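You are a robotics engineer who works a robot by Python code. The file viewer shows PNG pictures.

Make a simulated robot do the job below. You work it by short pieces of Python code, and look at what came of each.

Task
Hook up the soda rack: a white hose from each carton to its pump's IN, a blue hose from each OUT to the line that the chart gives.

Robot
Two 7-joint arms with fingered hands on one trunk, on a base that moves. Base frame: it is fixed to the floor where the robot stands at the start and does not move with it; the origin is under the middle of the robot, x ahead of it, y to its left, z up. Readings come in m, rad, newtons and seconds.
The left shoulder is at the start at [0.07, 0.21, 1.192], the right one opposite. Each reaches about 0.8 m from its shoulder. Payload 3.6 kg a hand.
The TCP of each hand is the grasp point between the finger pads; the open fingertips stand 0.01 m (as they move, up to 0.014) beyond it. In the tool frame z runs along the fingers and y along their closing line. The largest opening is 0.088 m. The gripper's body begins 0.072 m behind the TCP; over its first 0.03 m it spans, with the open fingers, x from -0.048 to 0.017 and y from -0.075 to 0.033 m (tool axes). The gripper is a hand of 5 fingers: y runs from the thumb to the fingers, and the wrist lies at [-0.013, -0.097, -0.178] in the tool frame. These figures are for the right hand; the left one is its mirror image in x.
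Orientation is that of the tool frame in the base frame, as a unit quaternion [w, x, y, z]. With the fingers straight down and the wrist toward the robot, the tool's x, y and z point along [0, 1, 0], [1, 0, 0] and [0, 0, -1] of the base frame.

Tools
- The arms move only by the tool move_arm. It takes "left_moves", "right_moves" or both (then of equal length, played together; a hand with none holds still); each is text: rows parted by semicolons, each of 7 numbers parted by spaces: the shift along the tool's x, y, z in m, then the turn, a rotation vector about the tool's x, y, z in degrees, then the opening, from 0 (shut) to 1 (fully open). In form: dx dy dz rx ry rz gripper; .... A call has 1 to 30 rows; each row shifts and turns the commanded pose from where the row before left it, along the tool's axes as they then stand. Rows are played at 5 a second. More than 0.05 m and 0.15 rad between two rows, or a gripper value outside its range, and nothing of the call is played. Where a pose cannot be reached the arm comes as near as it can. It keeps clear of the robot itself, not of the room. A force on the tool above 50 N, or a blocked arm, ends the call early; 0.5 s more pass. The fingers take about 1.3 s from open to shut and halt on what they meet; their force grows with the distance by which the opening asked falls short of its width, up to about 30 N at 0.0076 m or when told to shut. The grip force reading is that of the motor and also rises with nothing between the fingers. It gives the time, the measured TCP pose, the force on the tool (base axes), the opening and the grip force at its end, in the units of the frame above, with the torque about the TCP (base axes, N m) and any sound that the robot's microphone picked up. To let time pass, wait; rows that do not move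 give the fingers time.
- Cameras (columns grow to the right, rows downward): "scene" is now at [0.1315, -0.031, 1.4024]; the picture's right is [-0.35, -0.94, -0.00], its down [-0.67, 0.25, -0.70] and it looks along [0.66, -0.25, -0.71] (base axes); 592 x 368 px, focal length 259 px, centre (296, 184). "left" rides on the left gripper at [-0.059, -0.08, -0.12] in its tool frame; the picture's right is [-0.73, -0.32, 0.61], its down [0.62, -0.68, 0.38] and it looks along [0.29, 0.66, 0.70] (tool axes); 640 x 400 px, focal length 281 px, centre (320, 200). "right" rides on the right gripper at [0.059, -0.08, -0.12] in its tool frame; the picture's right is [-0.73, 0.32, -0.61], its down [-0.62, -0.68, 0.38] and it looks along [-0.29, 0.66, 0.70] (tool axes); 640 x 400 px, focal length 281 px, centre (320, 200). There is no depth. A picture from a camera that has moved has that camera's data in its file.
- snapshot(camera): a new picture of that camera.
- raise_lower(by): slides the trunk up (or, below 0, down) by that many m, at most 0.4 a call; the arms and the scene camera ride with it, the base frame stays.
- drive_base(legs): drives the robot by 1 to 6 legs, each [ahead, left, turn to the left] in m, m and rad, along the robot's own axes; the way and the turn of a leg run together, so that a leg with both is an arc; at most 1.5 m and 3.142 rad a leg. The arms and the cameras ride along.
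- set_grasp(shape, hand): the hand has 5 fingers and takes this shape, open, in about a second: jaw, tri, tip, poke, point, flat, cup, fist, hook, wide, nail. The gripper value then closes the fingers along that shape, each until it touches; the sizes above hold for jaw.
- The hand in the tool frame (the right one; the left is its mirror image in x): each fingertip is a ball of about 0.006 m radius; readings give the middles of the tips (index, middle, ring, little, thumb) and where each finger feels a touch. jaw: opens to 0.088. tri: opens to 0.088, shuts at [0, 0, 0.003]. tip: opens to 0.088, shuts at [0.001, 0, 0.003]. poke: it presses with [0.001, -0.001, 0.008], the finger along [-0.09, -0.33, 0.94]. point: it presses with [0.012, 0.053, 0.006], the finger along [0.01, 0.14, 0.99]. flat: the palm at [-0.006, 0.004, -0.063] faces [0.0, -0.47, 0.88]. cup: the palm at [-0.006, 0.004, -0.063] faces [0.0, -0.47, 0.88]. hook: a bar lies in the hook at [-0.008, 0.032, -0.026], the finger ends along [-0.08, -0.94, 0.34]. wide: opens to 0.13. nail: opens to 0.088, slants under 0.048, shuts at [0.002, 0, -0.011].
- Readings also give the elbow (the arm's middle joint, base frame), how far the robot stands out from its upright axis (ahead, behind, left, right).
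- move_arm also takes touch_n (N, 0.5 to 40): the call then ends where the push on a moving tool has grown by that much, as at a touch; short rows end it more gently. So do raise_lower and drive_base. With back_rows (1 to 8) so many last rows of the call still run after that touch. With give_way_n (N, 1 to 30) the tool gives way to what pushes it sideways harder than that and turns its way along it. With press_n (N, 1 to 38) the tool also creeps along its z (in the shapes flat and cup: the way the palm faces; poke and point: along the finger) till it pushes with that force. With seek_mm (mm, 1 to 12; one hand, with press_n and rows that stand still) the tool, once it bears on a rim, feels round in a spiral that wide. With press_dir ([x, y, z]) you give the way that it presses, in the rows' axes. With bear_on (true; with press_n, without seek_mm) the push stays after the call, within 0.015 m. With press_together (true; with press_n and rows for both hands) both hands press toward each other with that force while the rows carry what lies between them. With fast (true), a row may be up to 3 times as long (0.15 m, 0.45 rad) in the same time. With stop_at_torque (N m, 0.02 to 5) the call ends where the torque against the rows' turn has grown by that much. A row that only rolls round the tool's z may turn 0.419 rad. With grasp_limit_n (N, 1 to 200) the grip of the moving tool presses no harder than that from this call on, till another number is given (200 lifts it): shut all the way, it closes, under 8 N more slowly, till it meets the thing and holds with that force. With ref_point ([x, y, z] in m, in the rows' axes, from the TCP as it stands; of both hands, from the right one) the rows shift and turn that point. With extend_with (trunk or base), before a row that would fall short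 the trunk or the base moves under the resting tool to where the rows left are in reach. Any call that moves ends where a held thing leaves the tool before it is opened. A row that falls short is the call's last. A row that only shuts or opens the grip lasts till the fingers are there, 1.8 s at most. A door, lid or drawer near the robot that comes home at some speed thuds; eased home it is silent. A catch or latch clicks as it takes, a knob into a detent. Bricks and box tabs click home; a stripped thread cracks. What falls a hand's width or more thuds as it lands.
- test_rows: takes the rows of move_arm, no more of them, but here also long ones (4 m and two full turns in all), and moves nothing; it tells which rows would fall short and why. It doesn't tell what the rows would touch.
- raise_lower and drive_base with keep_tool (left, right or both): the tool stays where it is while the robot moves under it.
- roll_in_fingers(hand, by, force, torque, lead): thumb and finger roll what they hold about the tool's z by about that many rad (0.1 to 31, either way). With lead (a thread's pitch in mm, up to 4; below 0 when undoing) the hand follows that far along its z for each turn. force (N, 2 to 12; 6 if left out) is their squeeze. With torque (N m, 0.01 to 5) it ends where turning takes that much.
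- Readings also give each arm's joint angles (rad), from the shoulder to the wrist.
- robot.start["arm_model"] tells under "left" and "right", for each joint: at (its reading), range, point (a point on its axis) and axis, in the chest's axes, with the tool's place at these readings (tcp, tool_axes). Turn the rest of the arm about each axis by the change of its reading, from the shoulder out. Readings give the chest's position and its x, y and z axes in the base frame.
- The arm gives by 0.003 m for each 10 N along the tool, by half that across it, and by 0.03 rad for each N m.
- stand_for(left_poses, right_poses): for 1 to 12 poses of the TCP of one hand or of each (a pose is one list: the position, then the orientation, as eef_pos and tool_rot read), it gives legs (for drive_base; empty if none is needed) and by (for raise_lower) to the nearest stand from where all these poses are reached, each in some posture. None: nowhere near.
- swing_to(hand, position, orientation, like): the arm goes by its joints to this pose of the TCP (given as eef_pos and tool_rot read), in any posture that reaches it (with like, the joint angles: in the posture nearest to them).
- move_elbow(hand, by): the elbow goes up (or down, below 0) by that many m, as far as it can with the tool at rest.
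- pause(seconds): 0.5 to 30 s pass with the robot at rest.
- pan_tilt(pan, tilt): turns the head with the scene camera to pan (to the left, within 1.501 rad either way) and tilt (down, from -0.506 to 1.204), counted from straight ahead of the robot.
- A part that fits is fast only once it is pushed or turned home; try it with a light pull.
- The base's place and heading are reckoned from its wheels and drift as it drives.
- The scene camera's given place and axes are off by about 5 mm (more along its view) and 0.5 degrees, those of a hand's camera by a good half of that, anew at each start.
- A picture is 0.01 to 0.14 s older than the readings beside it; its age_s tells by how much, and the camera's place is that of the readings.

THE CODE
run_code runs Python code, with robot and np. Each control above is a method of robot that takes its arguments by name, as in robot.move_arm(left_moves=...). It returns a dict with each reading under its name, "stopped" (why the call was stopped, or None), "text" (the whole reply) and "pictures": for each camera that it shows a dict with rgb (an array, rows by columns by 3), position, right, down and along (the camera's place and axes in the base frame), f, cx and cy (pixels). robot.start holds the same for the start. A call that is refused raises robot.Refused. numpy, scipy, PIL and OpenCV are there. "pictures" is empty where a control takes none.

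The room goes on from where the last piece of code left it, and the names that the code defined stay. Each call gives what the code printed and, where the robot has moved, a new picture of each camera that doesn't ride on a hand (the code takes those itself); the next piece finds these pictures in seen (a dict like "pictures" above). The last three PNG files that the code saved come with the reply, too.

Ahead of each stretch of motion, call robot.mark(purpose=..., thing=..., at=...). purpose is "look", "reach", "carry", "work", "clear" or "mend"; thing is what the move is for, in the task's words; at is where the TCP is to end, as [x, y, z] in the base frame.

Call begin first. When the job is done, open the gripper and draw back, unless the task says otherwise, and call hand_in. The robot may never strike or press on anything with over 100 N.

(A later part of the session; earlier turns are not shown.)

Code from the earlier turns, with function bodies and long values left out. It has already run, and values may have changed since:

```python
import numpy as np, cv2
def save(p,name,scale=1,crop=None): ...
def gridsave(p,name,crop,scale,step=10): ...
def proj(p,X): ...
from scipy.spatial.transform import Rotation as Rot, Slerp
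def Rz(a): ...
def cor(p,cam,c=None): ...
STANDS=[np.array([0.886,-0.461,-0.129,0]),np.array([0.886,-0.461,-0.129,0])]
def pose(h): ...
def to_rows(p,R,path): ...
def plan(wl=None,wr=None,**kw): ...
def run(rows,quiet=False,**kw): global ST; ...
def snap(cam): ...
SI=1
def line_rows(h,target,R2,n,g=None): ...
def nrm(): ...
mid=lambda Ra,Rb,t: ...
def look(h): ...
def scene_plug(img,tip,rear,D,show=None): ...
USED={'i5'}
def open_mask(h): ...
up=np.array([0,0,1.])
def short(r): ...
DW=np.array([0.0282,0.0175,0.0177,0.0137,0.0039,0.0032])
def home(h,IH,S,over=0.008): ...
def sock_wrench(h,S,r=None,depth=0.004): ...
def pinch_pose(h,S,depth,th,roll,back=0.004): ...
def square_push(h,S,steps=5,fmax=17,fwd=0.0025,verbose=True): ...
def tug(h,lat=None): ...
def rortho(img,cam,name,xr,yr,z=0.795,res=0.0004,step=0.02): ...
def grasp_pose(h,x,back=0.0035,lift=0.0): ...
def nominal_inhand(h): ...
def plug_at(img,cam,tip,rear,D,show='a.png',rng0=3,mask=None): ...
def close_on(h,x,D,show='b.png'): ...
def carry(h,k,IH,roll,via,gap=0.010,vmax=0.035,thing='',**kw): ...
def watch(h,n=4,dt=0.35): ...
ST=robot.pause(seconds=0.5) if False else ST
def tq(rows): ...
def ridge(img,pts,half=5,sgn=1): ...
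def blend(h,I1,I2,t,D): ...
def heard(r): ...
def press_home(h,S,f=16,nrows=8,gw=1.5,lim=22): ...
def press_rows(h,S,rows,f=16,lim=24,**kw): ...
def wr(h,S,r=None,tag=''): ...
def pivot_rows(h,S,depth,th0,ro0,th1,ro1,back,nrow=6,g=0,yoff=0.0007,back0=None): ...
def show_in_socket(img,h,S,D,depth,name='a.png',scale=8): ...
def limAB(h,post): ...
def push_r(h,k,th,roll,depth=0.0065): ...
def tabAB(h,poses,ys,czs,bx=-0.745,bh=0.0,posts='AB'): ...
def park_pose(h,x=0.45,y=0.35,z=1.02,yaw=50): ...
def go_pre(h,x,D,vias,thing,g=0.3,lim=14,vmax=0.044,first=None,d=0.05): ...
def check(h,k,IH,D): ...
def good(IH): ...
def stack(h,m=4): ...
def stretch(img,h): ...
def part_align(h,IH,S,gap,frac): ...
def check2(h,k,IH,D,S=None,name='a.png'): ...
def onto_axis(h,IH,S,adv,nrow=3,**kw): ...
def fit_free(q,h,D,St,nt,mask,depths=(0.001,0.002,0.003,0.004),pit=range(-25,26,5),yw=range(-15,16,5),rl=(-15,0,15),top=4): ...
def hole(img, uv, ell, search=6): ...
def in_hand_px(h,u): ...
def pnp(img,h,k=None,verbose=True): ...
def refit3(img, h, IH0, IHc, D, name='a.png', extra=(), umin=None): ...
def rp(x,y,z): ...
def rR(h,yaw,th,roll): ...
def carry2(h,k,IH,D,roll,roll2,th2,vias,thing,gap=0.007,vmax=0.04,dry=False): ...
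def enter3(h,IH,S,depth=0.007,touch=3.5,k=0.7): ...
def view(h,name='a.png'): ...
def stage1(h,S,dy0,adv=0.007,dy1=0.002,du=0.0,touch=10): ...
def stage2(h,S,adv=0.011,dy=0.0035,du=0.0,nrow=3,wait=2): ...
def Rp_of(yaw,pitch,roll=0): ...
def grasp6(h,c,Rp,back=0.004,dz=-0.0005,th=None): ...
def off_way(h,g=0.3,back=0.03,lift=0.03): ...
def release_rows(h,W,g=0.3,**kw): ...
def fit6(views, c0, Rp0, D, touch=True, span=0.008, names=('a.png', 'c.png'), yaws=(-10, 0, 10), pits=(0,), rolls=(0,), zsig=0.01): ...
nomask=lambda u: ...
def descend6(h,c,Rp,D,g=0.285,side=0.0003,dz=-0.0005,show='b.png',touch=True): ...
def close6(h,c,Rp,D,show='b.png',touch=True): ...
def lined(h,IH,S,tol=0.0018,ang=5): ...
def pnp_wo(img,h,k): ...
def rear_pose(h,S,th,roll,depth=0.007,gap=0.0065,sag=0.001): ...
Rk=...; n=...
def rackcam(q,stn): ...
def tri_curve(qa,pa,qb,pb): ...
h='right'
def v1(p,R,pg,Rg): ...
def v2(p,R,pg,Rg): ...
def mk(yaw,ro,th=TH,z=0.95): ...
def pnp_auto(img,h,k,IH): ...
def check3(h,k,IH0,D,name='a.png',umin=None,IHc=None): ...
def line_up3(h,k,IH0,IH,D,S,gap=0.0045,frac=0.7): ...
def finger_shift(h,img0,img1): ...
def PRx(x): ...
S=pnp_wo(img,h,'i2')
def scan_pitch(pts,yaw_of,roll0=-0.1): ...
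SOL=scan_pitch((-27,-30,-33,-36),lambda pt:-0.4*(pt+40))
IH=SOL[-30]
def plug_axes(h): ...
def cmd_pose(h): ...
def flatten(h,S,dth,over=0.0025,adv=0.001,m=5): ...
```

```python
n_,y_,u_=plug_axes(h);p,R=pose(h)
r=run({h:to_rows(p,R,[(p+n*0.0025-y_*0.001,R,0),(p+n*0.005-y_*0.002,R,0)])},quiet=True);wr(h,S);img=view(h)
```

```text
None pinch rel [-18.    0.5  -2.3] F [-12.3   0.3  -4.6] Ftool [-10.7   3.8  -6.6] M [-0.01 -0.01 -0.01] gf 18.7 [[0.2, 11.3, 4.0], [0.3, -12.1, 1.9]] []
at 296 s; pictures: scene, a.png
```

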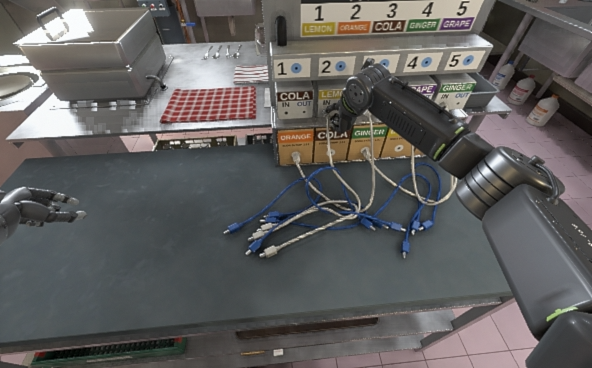

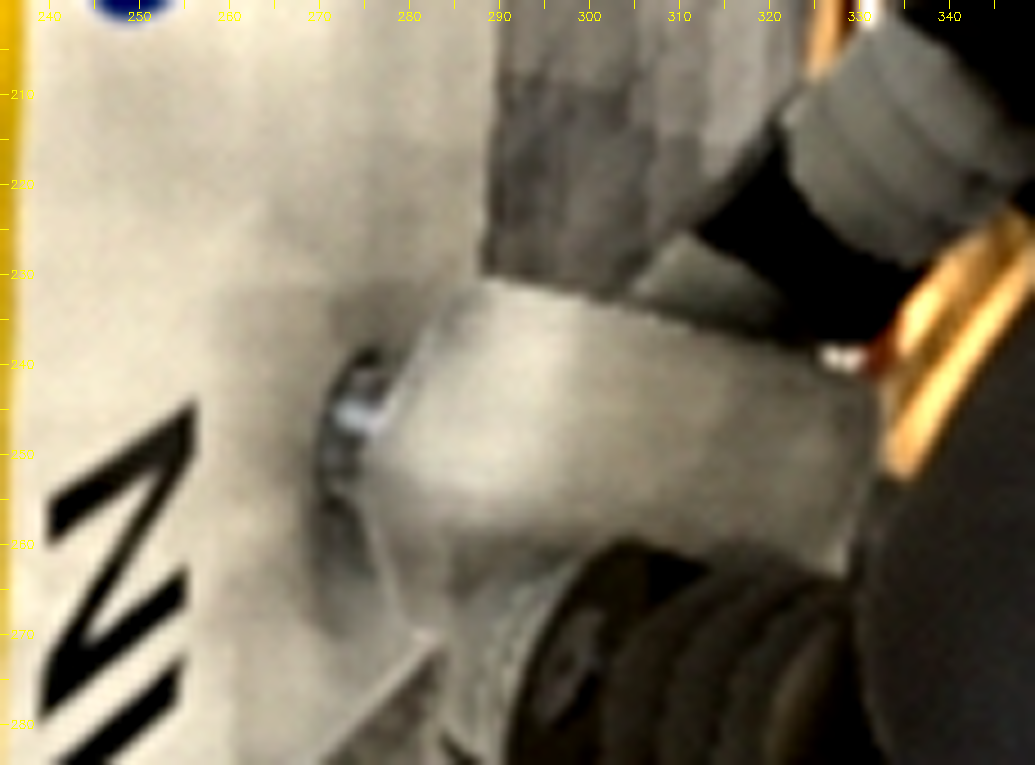

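```python
p,R=pose(h)
r=run({h:to_rows(p,R,[(p+n*0.0035-y_*0.001,R,0)])},quiet=True);wr(h,S);img=view(h)
```

```text
None pinch rel [-15.    0.9  -0.4] F [-11.3  -0.8  -4.5] Ftool [-9.3  4.3 -6.6] M [-0.02 -0.04 -0.  ] gf 19.8 [[0.2, 11.3, 4.0], [1.4, -12.1, 1.1]] ['heard: snap']
at 297 s; pictures: scene, a.png
```

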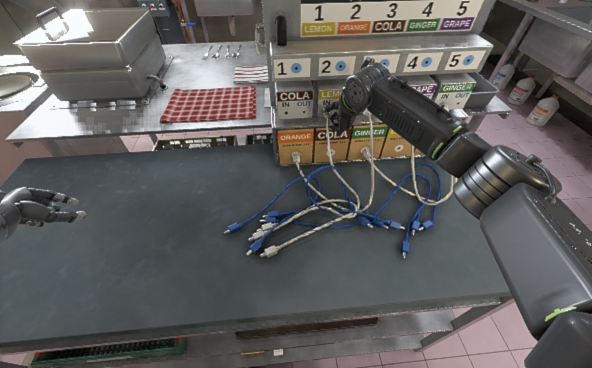

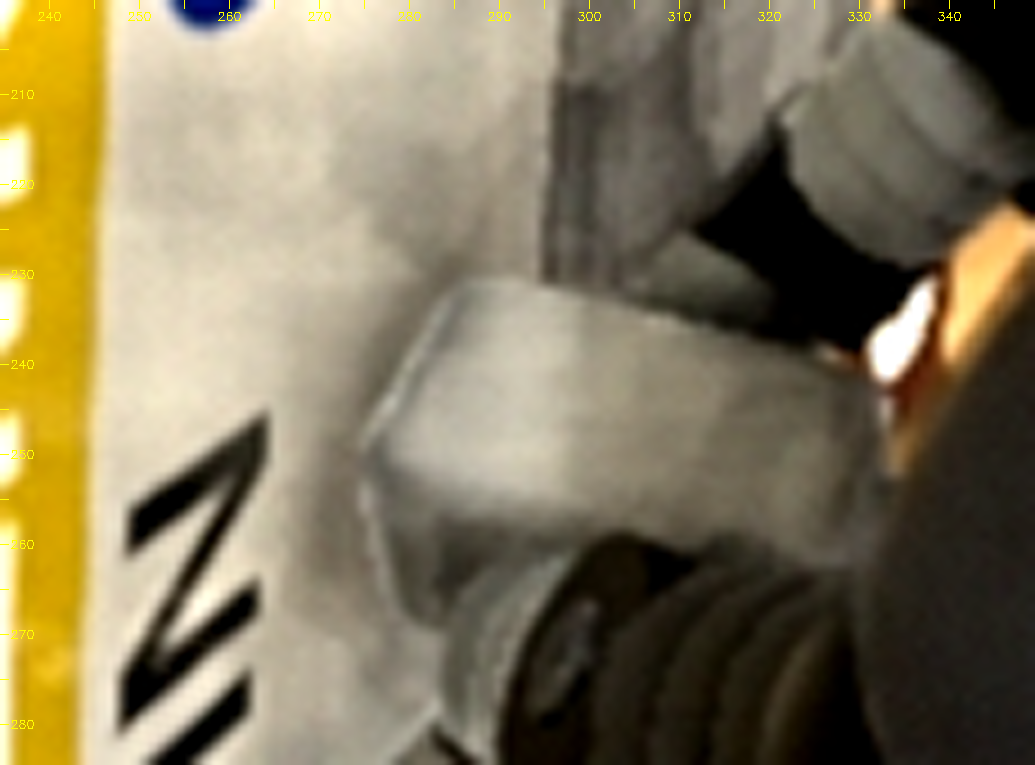

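```python
def tug(h,f=3.0):
    n=nrm();p,R=pose(h);Rk=Rz(STANDS[SI][2]);F=Rk.T@np.array(ST[h+'_contact_force'])
    d=np.r_[-np.clip((-F[0]+f)/2300,0.002,0.012),np.clip(F[1:]/1600,-0.004,0.004)]
    r=run(line_rows(h,p+Rk@d,R,2),quiet=True);dd=(pose(h)[0]-p)@n;F2=Rk.T@np.array(r[h+'_contact_force'])
    print('tug: moved mm',round(dd*1e3,1),'F',F2.round(1),heard(r));return dd,F2[0]
dd,Fx=tug(h);USED.add('i2')
S0=snap('scene');gridsave(S0,'a.png',(215,150,450,275),5,10)
rortho(S0,'scene','c.png',(-0.42,0.02),(-0.3,0.5),z=0.80,res=0.0006,step=0.05)
```

```text
tug: moved mm -1.5 F [0.6 0.2 1. ] []
at 298 s; pictures: scene, a.png, c.png
```

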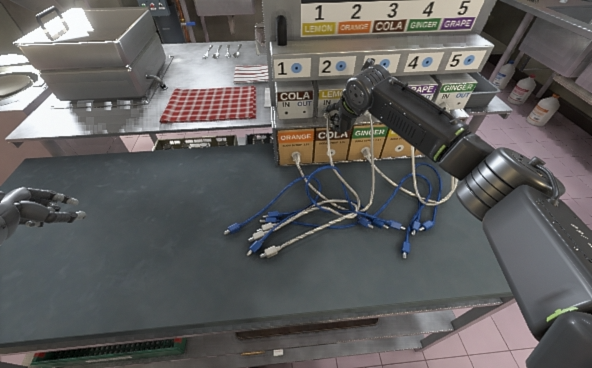

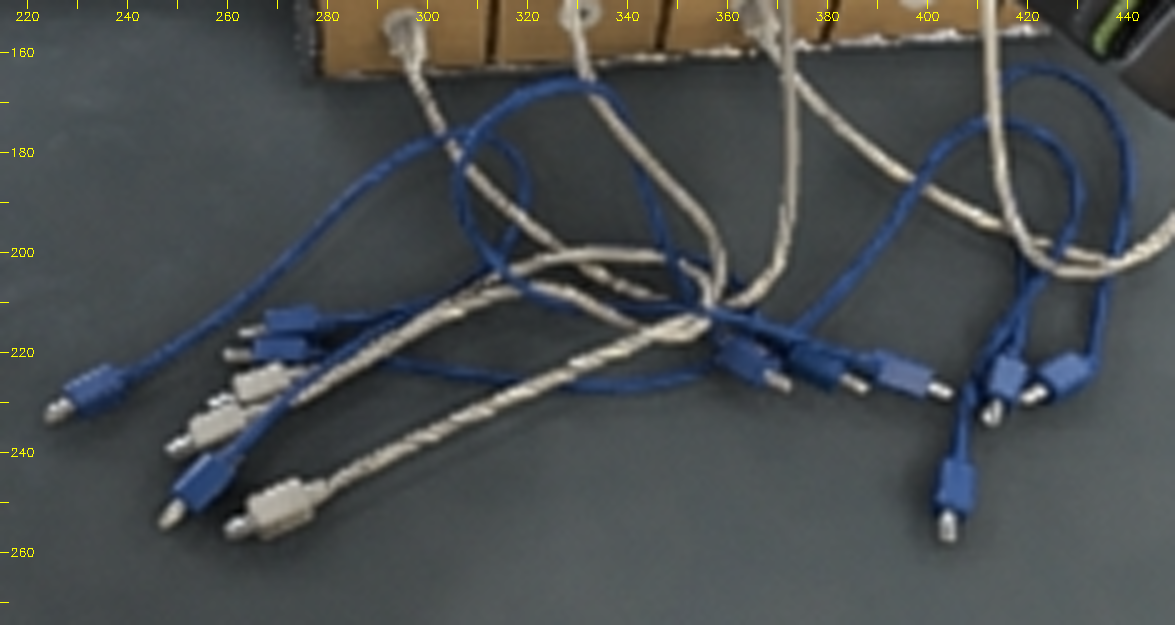

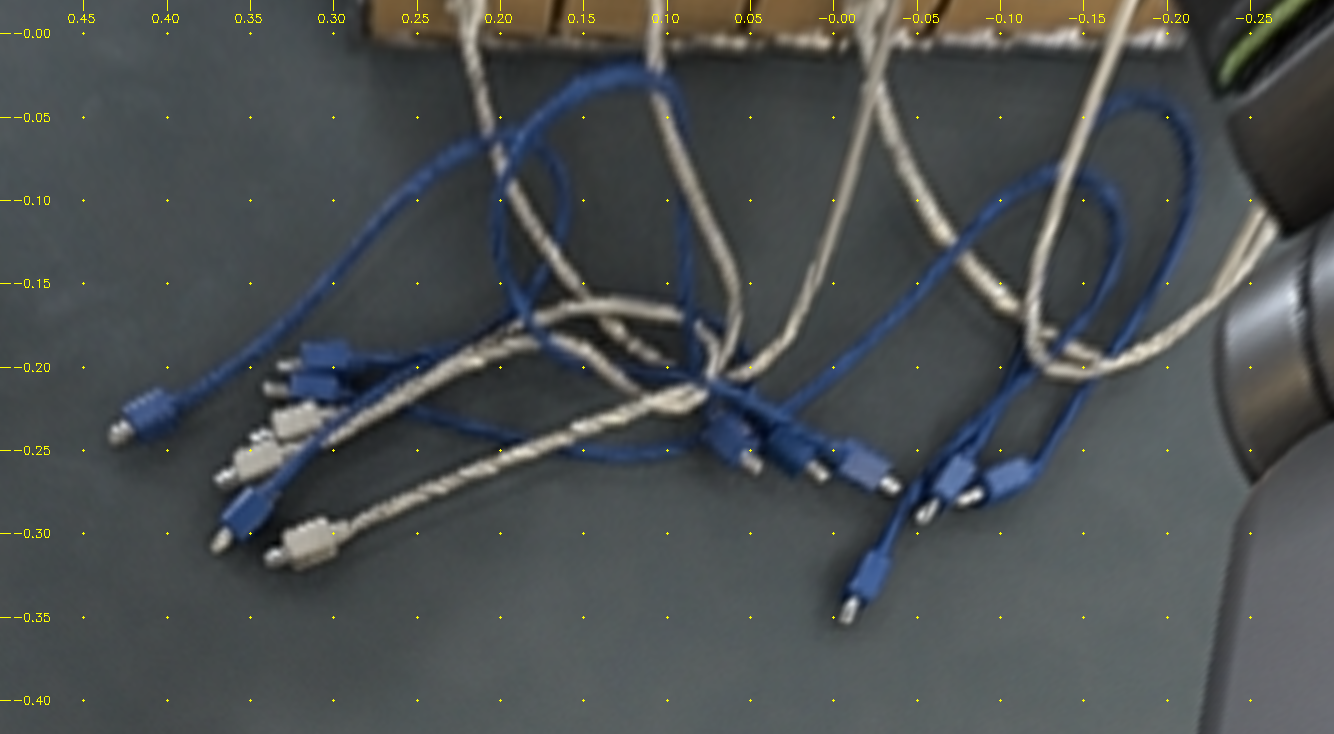

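```python
TH=50
x=scene_plug(S0,(259.5,255.5),(277.5,248),DW)
def v1(p,R,pg,Rg): return off_way(h,g=0.28,back=0.035,lift=0.03)+[(rp(-0.17,0.11,1.02),mid(R,Rg,0.3),0.3),(rp(-0.28,0.2,0.93),mid(R,Rg,0.8),0.3)]
def go_pre(h,x,D,vias,thing,g=0.3,lim=19,vmax=0.044,first=None,d=0.05,pose6=None):
    pg,Rg=grasp_pose(h,x) if pose6 is None else grasp6(h,*pose6);pre=pg-Rg[:,2]*d;p,R=pose(h)
    for via in vias:
        W=via(p,R,pre,Rg)+[(pre,Rg,g)]
        rows=release_rows(h,W,g=first,vmax=vmax) if first else plan(**{'w'+h[0]:W},vmax=vmax)
        dn=Rg.T@(pg-pre);txt=tq({h:rows[h][:29]+['%.4f %.4f %.4f 0 0 0 0.3'%tuple(dn)]});print(len(rows[h]),txt)
        if 'every row' in txt:
            robot.mark(purpose='reach',thing=thing,at=pg.tolist())
            r=run(rows,quiet=True,grasp_limit_n=lim);short(r);print(r['stopped'],r[h+'_joint angles'],heard(r))
            img=look(h);save(img,'b.png',scale=2);return img
    return None
img=go_pre(h,x,DW,[v1],'LEMON white hose, second plug',first=0.28)
if img:
    c1,Rp1=fit6([(cor(img,h),open_mask(h),1),(cor(S0,'scene'),nomask,0.3)],x[[0,1,3]],Rz(x[2]),DW,rolls=(-25,0,25),yaws=(-6,0,6),names=('a.png',None))
```

```text
scene plug [ 0.6424 -0.1242  1.768 ] -> [ 0.6397 -0.1263  1.769   0.7993] 101.4 0.17 26 rack frame [-0.306  0.314  0.799]
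21 every row is in reach
None [1.065, 0.799, -1.728, 1.794, 1.087, -0.133, 1.091] []
-17.92 [-0.3055  0.3139  0.7995] yaw,pitch,roll [112.3   0.1  -1.3] 0.14 134
-17.92 [-0.3055  0.3139  0.7995] yaw,pitch,roll [112.3   0.1  -1.3] 0.14 134
-17.92 [-0.3055  0.3139  0.7995] yaw,pitch,roll [112.3   0.1  -1.3] 0.14 134
at 304 s; pictures: scene, b.png, a.png
```

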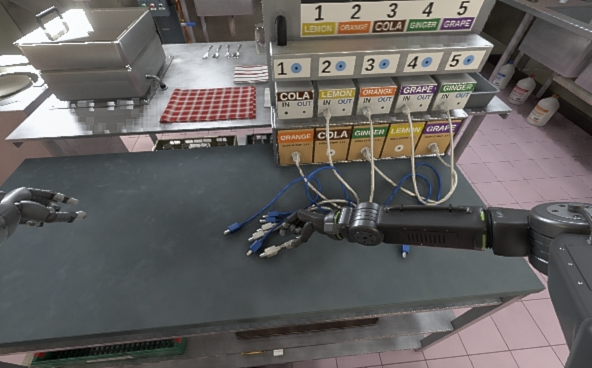

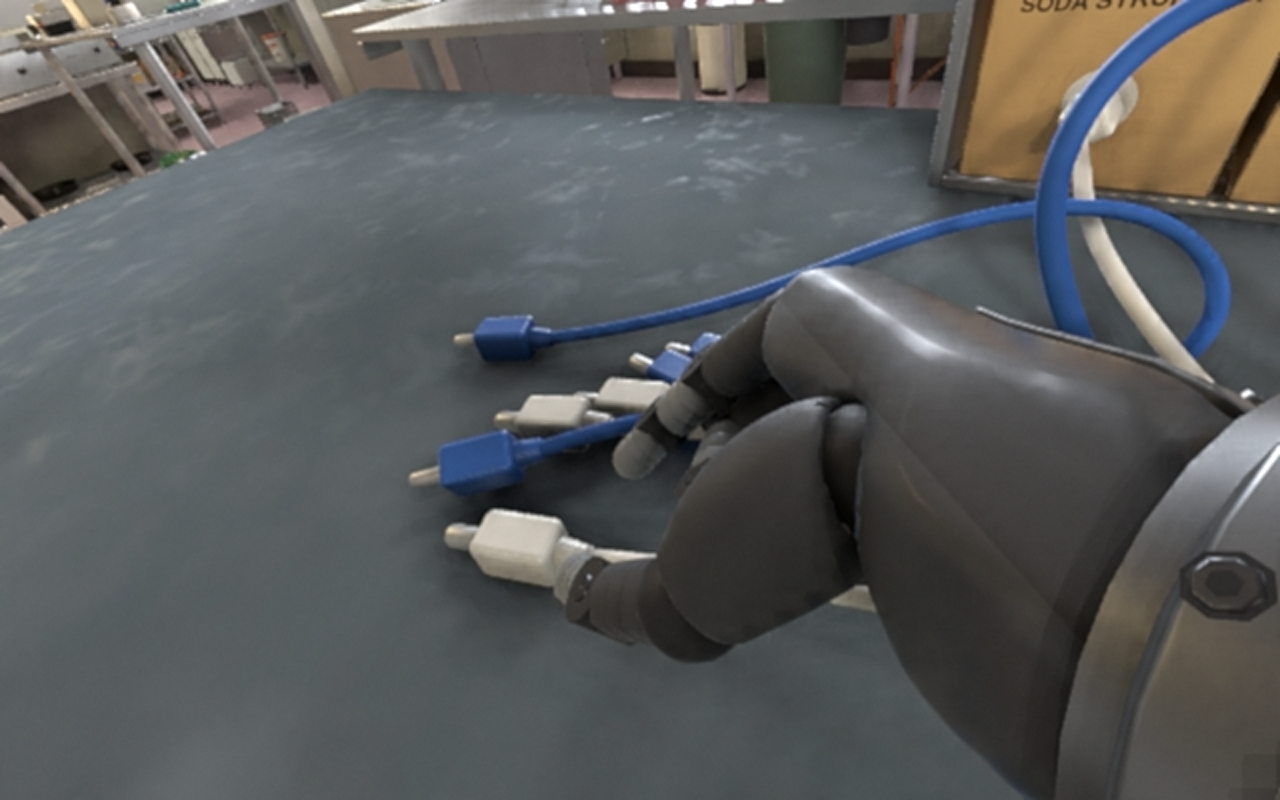

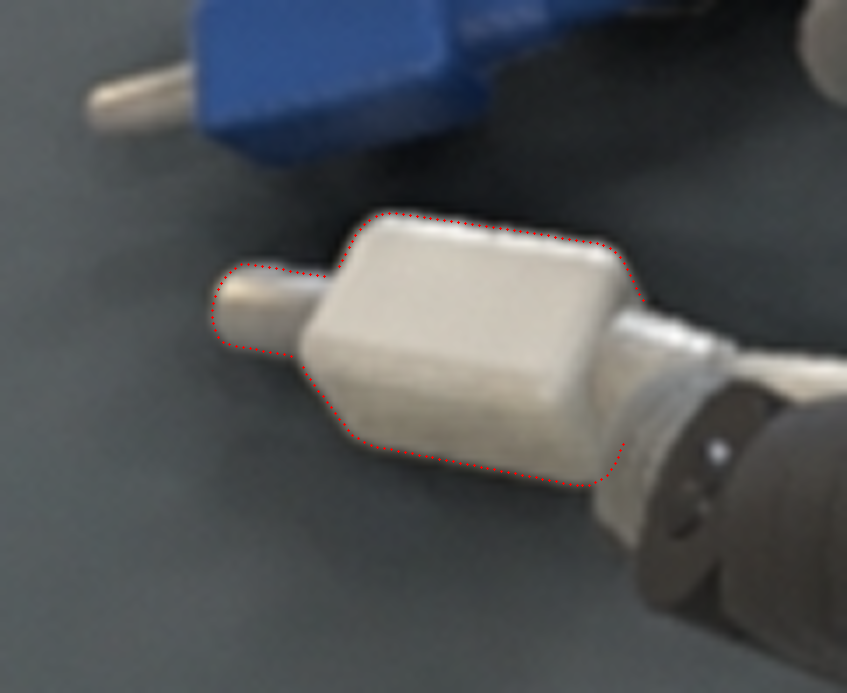

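```python
IH0=descend6(h,c1,Rp1,DW,dz=-0.0002)
def good(IH): return IH is not None and np.abs(IH['x'][:3]).max()<0.004 and np.abs(IH['x'][3:]).max()<0.15 and IH is not None and np.linalg.norm(np.diff(np.array(ST[h+'_fingertips'])[[0,4]],axis=0))>0.0215
if good(IH0):
    def via(p,R,pi,Ri): return [(p+up*0.06-Rp1@[0.015,0,0],R,0),(rp(-0.30,0.10,0.90),rR(h,62,TH,20),0),(rp(-0.25,-0.03,0.885),rR(h,22,TH,35),0),(rp(-0.15,-0.045,0.865),rR(h,5,TH,35),0),(rp(-0.075,-0.055,0.855),rR(h,0,TH,30),0),(rp(-0.06,-0.108,0.84),rR(h,0,TH,8),0)]
    r=carry2(h,'c4',IH0,DW,6,6,TH+3,[via],'LEMON white hose to LEMON carton',vmax=0.036,gap=0.008)
    if r:S,IH,img=check3(h,'c4',IH0,DW);save(img,'c.png',scale=2)
```

```text
down: err mm [-1.6  0.9 -0.8] F [-0.2, -0.8, 2.7] [None, None, None, [-0.0433, 0.0129, -0.0341], None] None
closed: w 0.0103 gf 13.2 [[0.0006, 0.0067, 0.0031], None, None, [-0.0429, 0.0108, -0.034], [0.0004, -0.0098, 0.0018]] [[0.0002, 0.0097, 0.0034], [-0.0004, -0.0136, 0.002]]
in hand: offset mm [3.8 1.5 0.3] rot [-0.9 -2.4  2.8] 0.17
26 rows 25 +5: every row is in reach
carried None F [0.0, 0.4, 1.0] w 0.0065 gf 8.9 q [0.897, 0.627, -1.037, 1.014, 0.127, -1.072, 2.602] [[0.0021, 0.0096, 0.0039], [0.0018, -0.0141, 0.0027]] []
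pnp {'c4': [0.0, 0.0]} shift [0.2 0.  0.1] along ray 0.0 +- 2.0
thumb [ 2.  -0.7] 0.73 index [ 0.3 -1. ] 0.79 -> yaw -3.1 | fit slip [1.1 0.5 0.8] roll,pitch,yaw [ 2.9  2.7 -3.7] 122 0.36
tip rel [-6.8 -0.9 -3.7] axis off [-3.4 -3.1] hand tilt 47.5
at 313 s; pictures: scene, b.png, a.png, c.png
```

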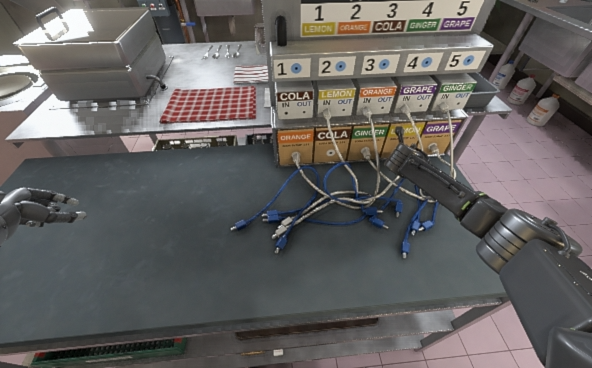

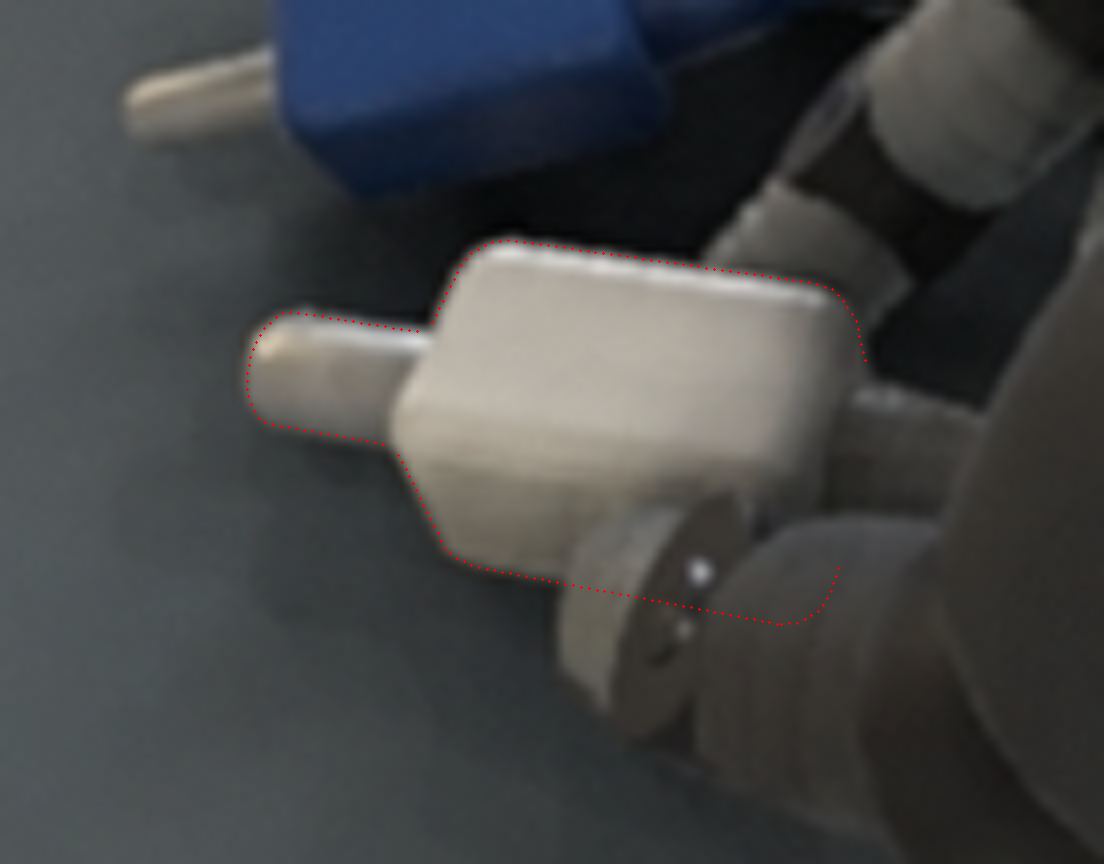

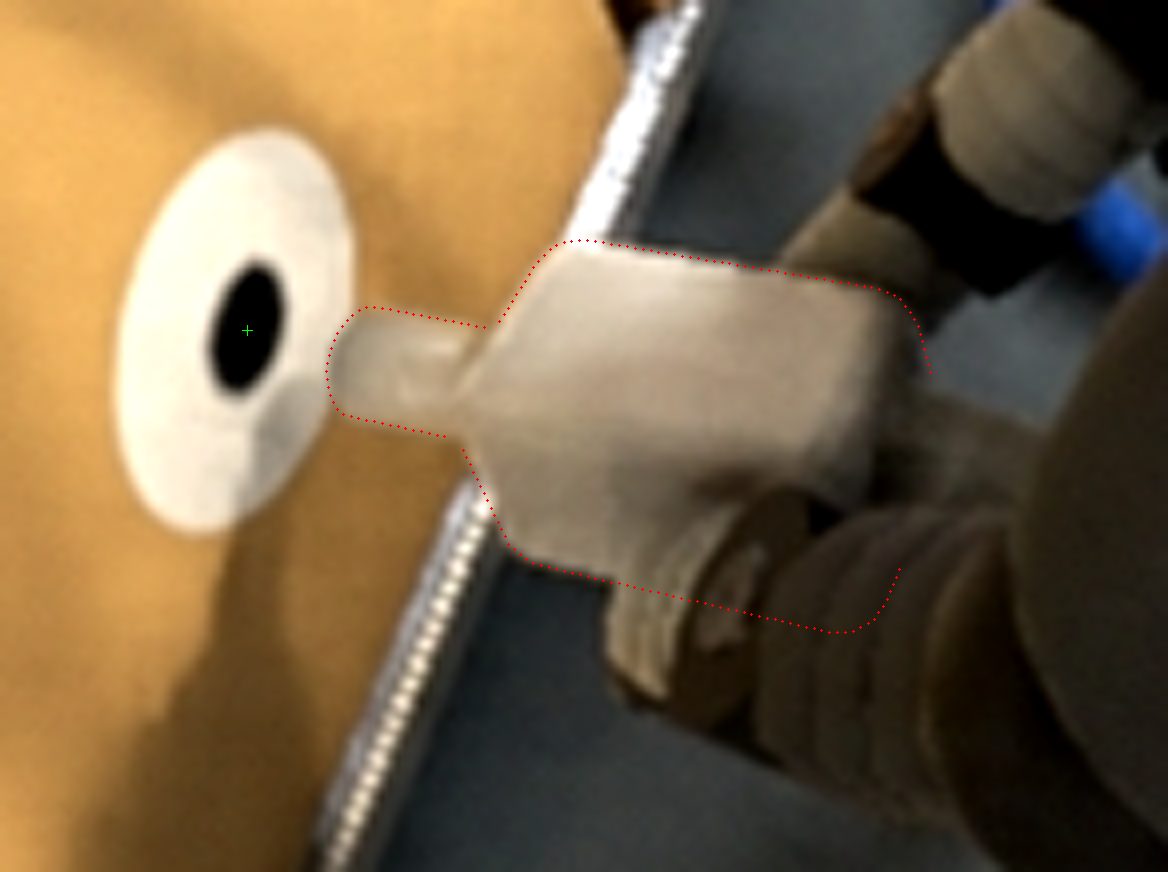

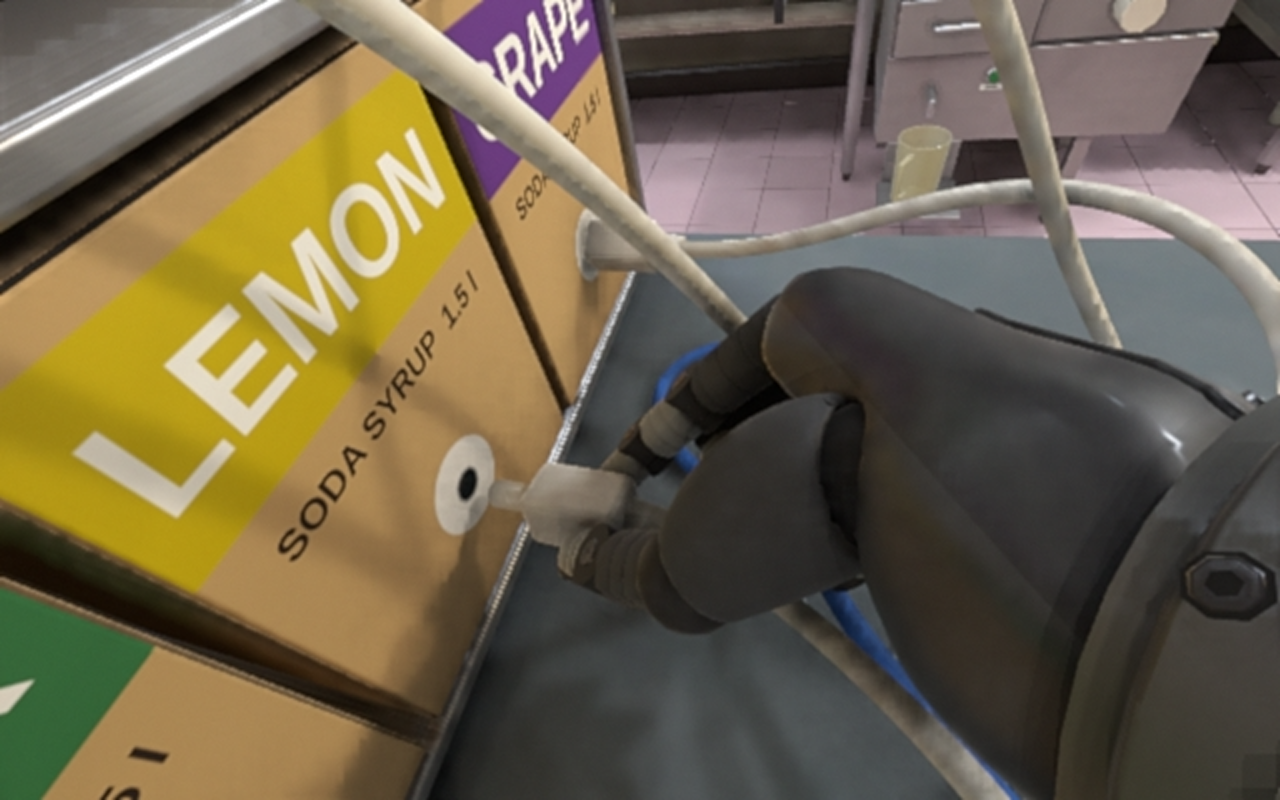

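```python
def line_up3(h,k,IH0,IH,D,S,gap=0.0055,frac=0.7,**kw):
    pi,Ri=part_align(h,IH,S,gap,frac);p,R=pose(h);t0=p+R@IH['tip'];t1=pi+Ri@IH['tip']
    m=max(2,int(np.ceil(max(np.linalg.norm(t1-t0)/0.006,Rot.from_matrix(R.T@Ri).magnitude()/0.09))));path=[]
    for i in range(m):
        t=(i+1)/m;Rt=mid(R,Ri,t);path.append((t0+(t1-t0)*t-Rt@IH['tip'],Rt,0))
    r=run({h:to_rows(p,R,path)},quiet=True,**kw);short(r);print('F',r[h+'_contact_force'],'gf',r[h+'_grip_force'],r[h+'_gripper_width'],np.array(r[h+'_fingertips'])[[0,4]].tolist())
    return check3(h,k,IH0,D,name='b.png',IHc=IH)
robot.mark(purpose='work',thing='LEMON white hose into LEMON carton',at=(part_align(h,IH,S,-0.0137,0.8)[0]).tolist())
S,IH,img=line_up3(h,'c4',IH0,IH,DW,S,grasp_limit_n=20)
```

```text
F [0.2, 0.5, 0.1] gf 9.1 0.0073 [[0.0007, 0.0104, 0.0036], [0.0018, -0.0141, 0.0027]]
pnp {} shift [0. 0. 0.] along ray 0.0 +- 2.0
thumb [ 1.8 -0.7] 0.74 index [-0.1 -1. ] 0.75 -> yaw -3.5 | fit slip [0.6 0.4 0.4] roll,pitch,yaw [ 1.9  0.4 -3.2] 116 0.42
tip rel [-6.1  1.1  1.4] axis off [-0.8  1.2] hand tilt 49.2
at 315 s; pictures: scene, b.png
```

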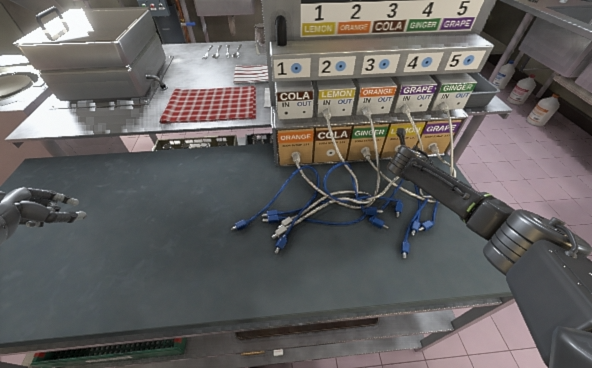

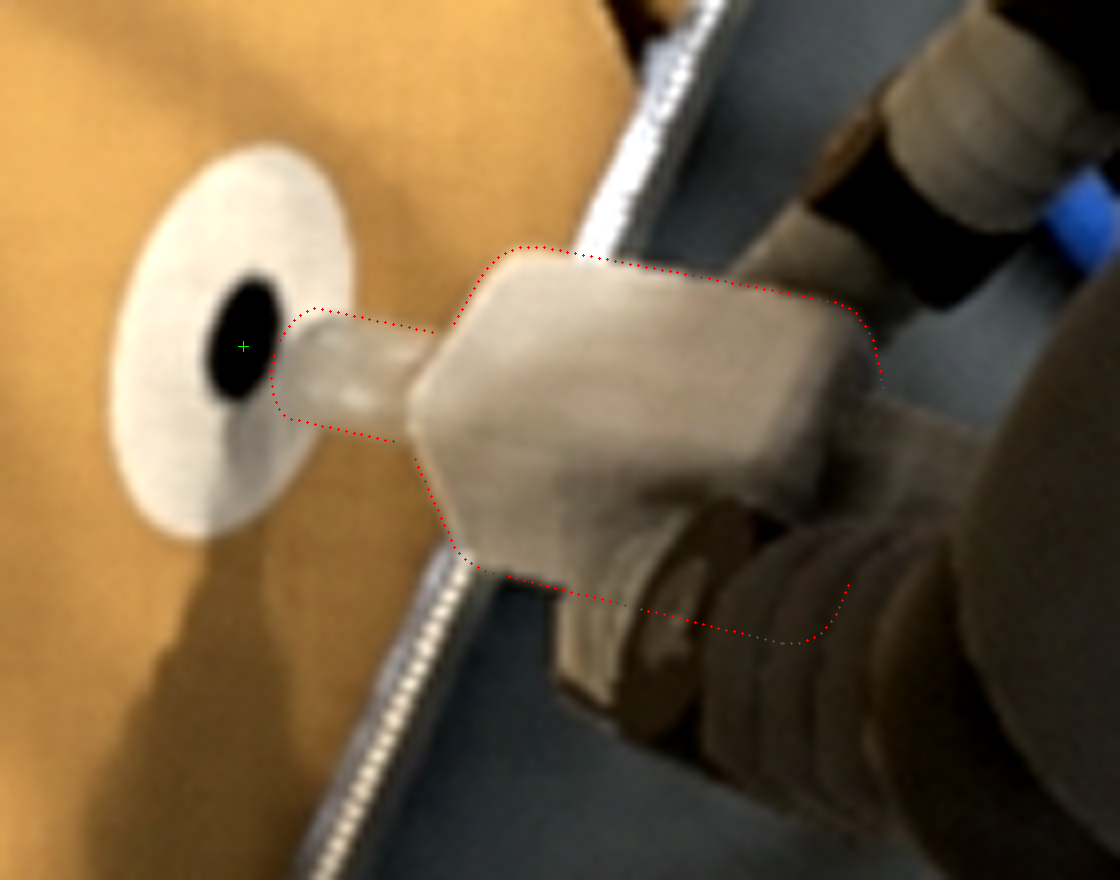

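```python
r=enter3(h,IH,S,k=0.75);img=view(h)
```

```text
enter stopped in row 7 ( pinch rel [-33.9  -1.5   0.6] F [-2.4  0.6  1.6] Ftool [-0.4 -0.7 -2.8] M [ 0.01  0.09 -0.09] gf 15.6 [[0.7, 10.4, 3.6], [0.2, -12.9, 3.7]] []
  tip rel [ 1.4 -0.5  2.4]
at 321 s; pictures: scene, a.png
```

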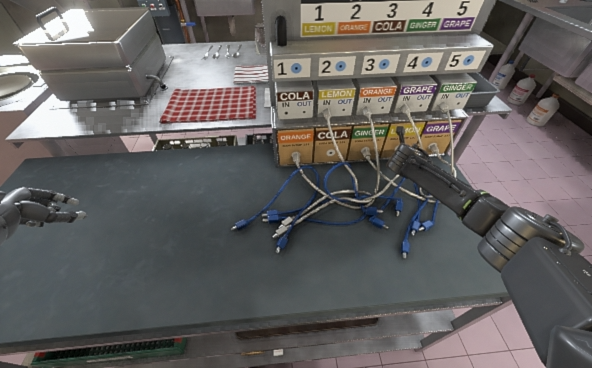

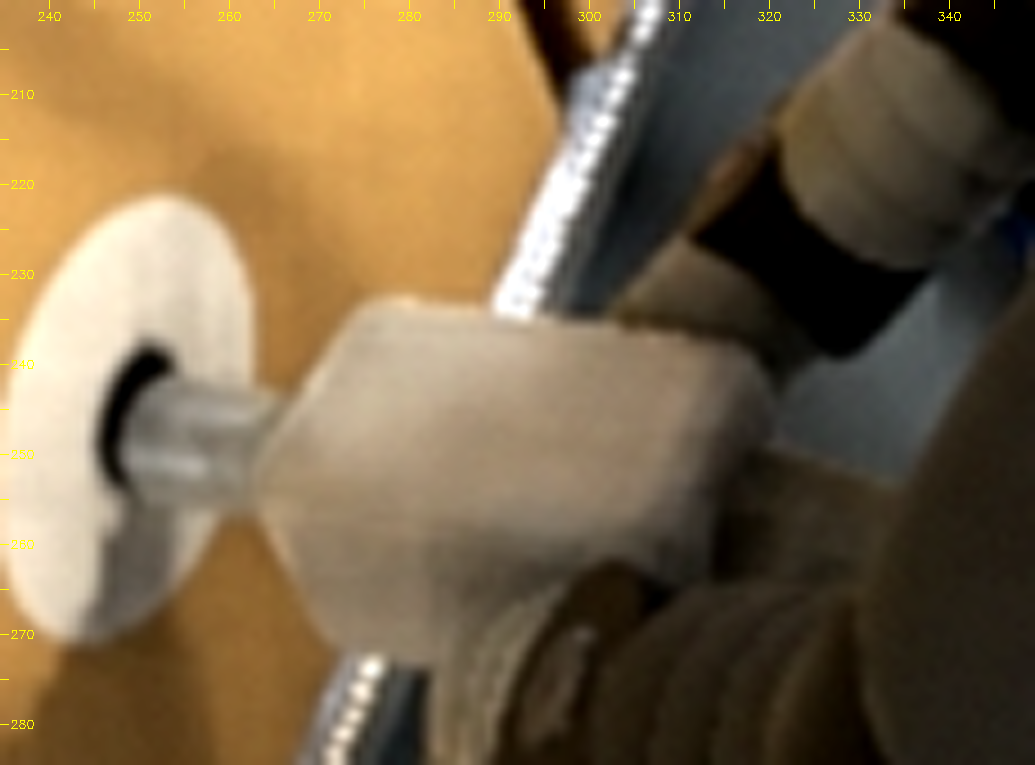

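```python
q=cor(img,h);u0=proj(q,S);J=np.stack([proj(q,S+Rk@e*1e-3)-u0 for e in np.eye(3)],1);print(u0,J.round(2))
off=np.linalg.solve(J[:,1:],[2.5,2.8]);print('tip offset y,z mm',off.round(1))
```

```text
[252.8823 247.1181] [[-1.5  -0.77 -0.65]
 [-0.29  1.51 -0.92]]
tip offset y,z mm [-0.3 -3.5]
at 321 s; pictures: none, as the robot has not moved
```

```python
def retry(h,S,dy,dz,back=0.0025,adv=0.008,touch=3.5):
    p,R=pose(h);n=nrm();lat=Rz(STANDS[SI][2])@np.array([0,dy,dz]);m=int(np.ceil(adv/0.002))
    r=run({h:to_rows(p,R,[(p-n*back+lat*0.5,R,0),(p-n*back+lat,R,0)])},quiet=True)
    p,R=pose(h);r=run({h:to_rows(p,R,[(p+n*adv*(i+1)/m,R,0) for i in range(m)])},quiet=True,touch_n=touch);r['stopped']=(r['stopped'] or 'ran through')[:18];wr(h,S,r,'retry');return r
r=retry(h,S,-0.0003,0.0025);img=view(h)
```

```text
retry ran through pinch rel [-31.9  -2.    3.8] F [-3.2  0.6 -0.2] Ftool [-2.3 -0.6 -2.3] M [ 0.04  0.01 -0.04] gf 19.0 [[0.6, 9.8, 4.3], [-0.3, -14.3, 3.0]] []
at 324 s; pictures: scene, a.png
```

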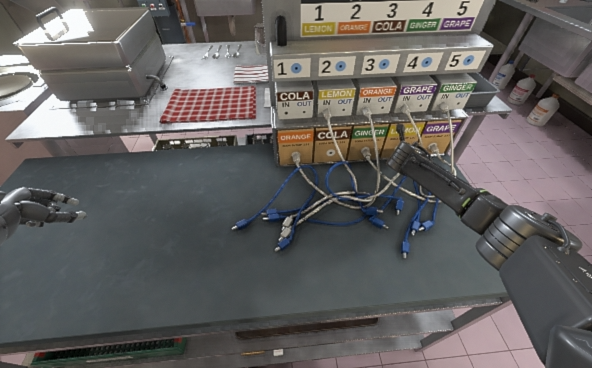

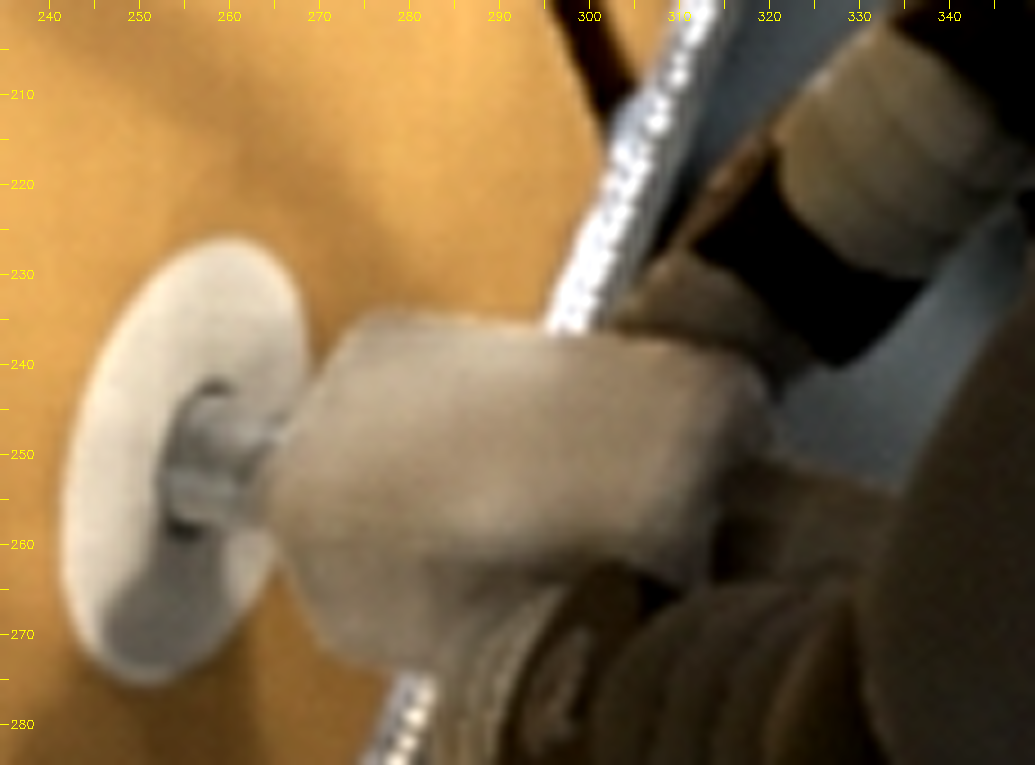

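```python
def seat(h,S,advs=(0.008,0.005,0.004,0.003),ff=(0.4,0.35,0.25,0.2),gain=0.8):
    Rk=Rz(STANDS[SI][2]);sg=1 if h=='right' else -1
    for adv,f in zip(advs,ff):
        n,y,u=plug_axes(h);p,R=pose(h);F=np.array(ST[h+'_contact_force']);T=np.array(ST[h+'_wrist_torque']);M=Rk.T@(T+np.cross(p-S-n*0.004,F));L_=max(0.018,(S-p)@n)
        lat=Rk@np.r_[0,np.clip(np.array([-M[2],M[1]])/(L_*2000)*gain,-0.0025,0.0025)]-y*adv*f;m=max(1,int(round(adv/0.003)))
        r=run({h:to_rows(p,R,[(p+lat*min(1,(i+1.5)/m)+n*adv*(i+1)/m,R,0) for i in range(m)])},quiet=True);wr(h,S,r,'seat')
        if heard(r):return True
        ft=np.array(r[h+'_fingertips']);p,R=pose(h)
        if sg*(ft[0,0]-ft[4,0])>0.0045 or (S-p-R@[0,0,0.003])@n<0.0125 or -np.array(r[h+'_contact_force'])@n>16.5:return False
    return False
ok=seat(h,S);img=view(h)
```

```text
seat None pinch rel [-26.   -0.8   4. ] F [-11.2  -2.1  -1.3] Ftool [-8.1  2.3 -7.8] M [ 0.05 -0.09 -0.05] gf 19.9 [[0.8, 10.1, 5.3], [-0.9, -12.6, 2.8]] []
seat None pinch rel [-22.2  -0.1   2.1] F [-15.1  -4.5   0.3] Ftool [ -9.3   4.6 -11.9] M [ 0.01 -0.04  0.01] gf 19.9 [[-0.5, 11.6, 5.8], [-2.2, -11.5, 3.5]] []
seat None pinch rel [-16.6   0.5   1.9] F [-14.   -4.8  -0.6] Ftool [ -9.2   5.1 -10.5] M [ 0.01 -0.06 -0.04] gf 20.2 [[-0.6, 12.3, 5.0], [-1.5, -10.8, 1.8]] ['heard: snap']
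at 327 s; pictures: scene, a.png
```

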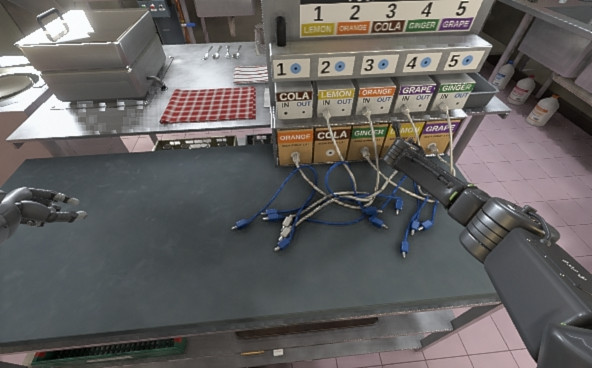

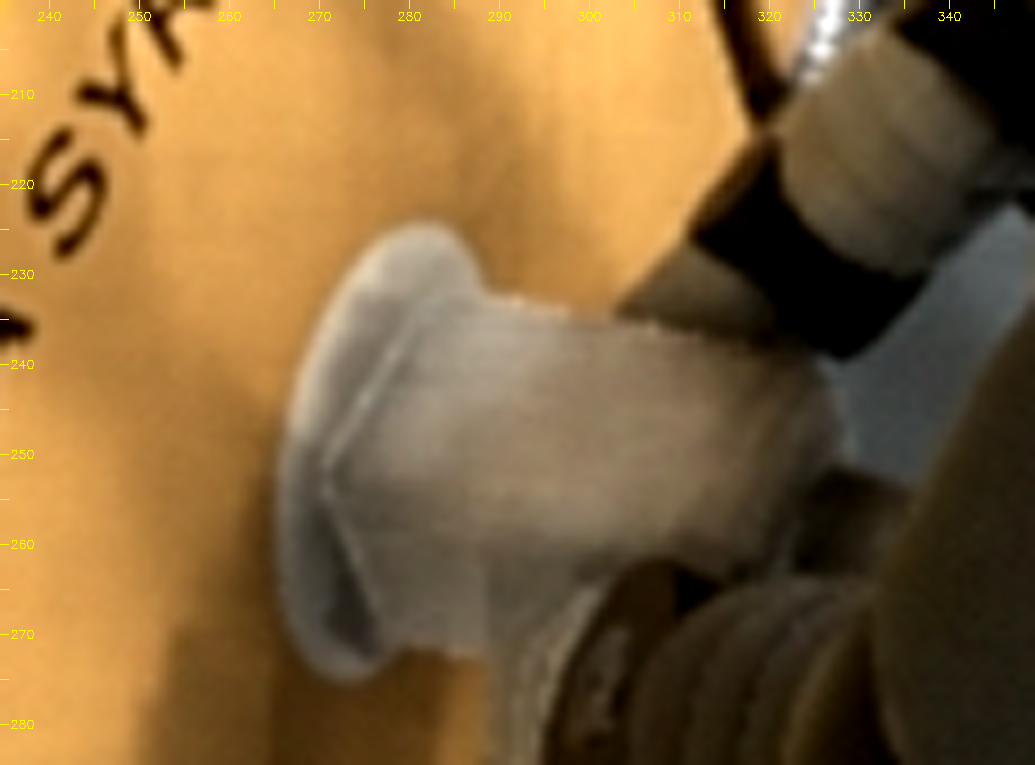

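```python
dd,Fx=tug(h,f=6);USED.add('c4')
def sstack(m=3):
    ims=[snap('scene') for i in range(m)];sc=dict(ims[-1]);sc['rgb']=np.mean([a['rgb'].astype(float) for a in ims],0).round().astype(np.uint8);return sc
S0=sstack();gridsave(S0,'a.png',(225,150,400,265),7,10)
gridsave(S0,'b.png',(255,200,325,260),14,5)
rortho(S0,'scene','c.png',(-0.40,0.02),(-0.2,0.5),z=0.80,res=0.0006,step=0.05)
```

```text
tug: moved mm -2.2 F [ 2.3 -4.6 -0.3] []
at 327 s; pictures: scene, a.png, b.png, c.png
```

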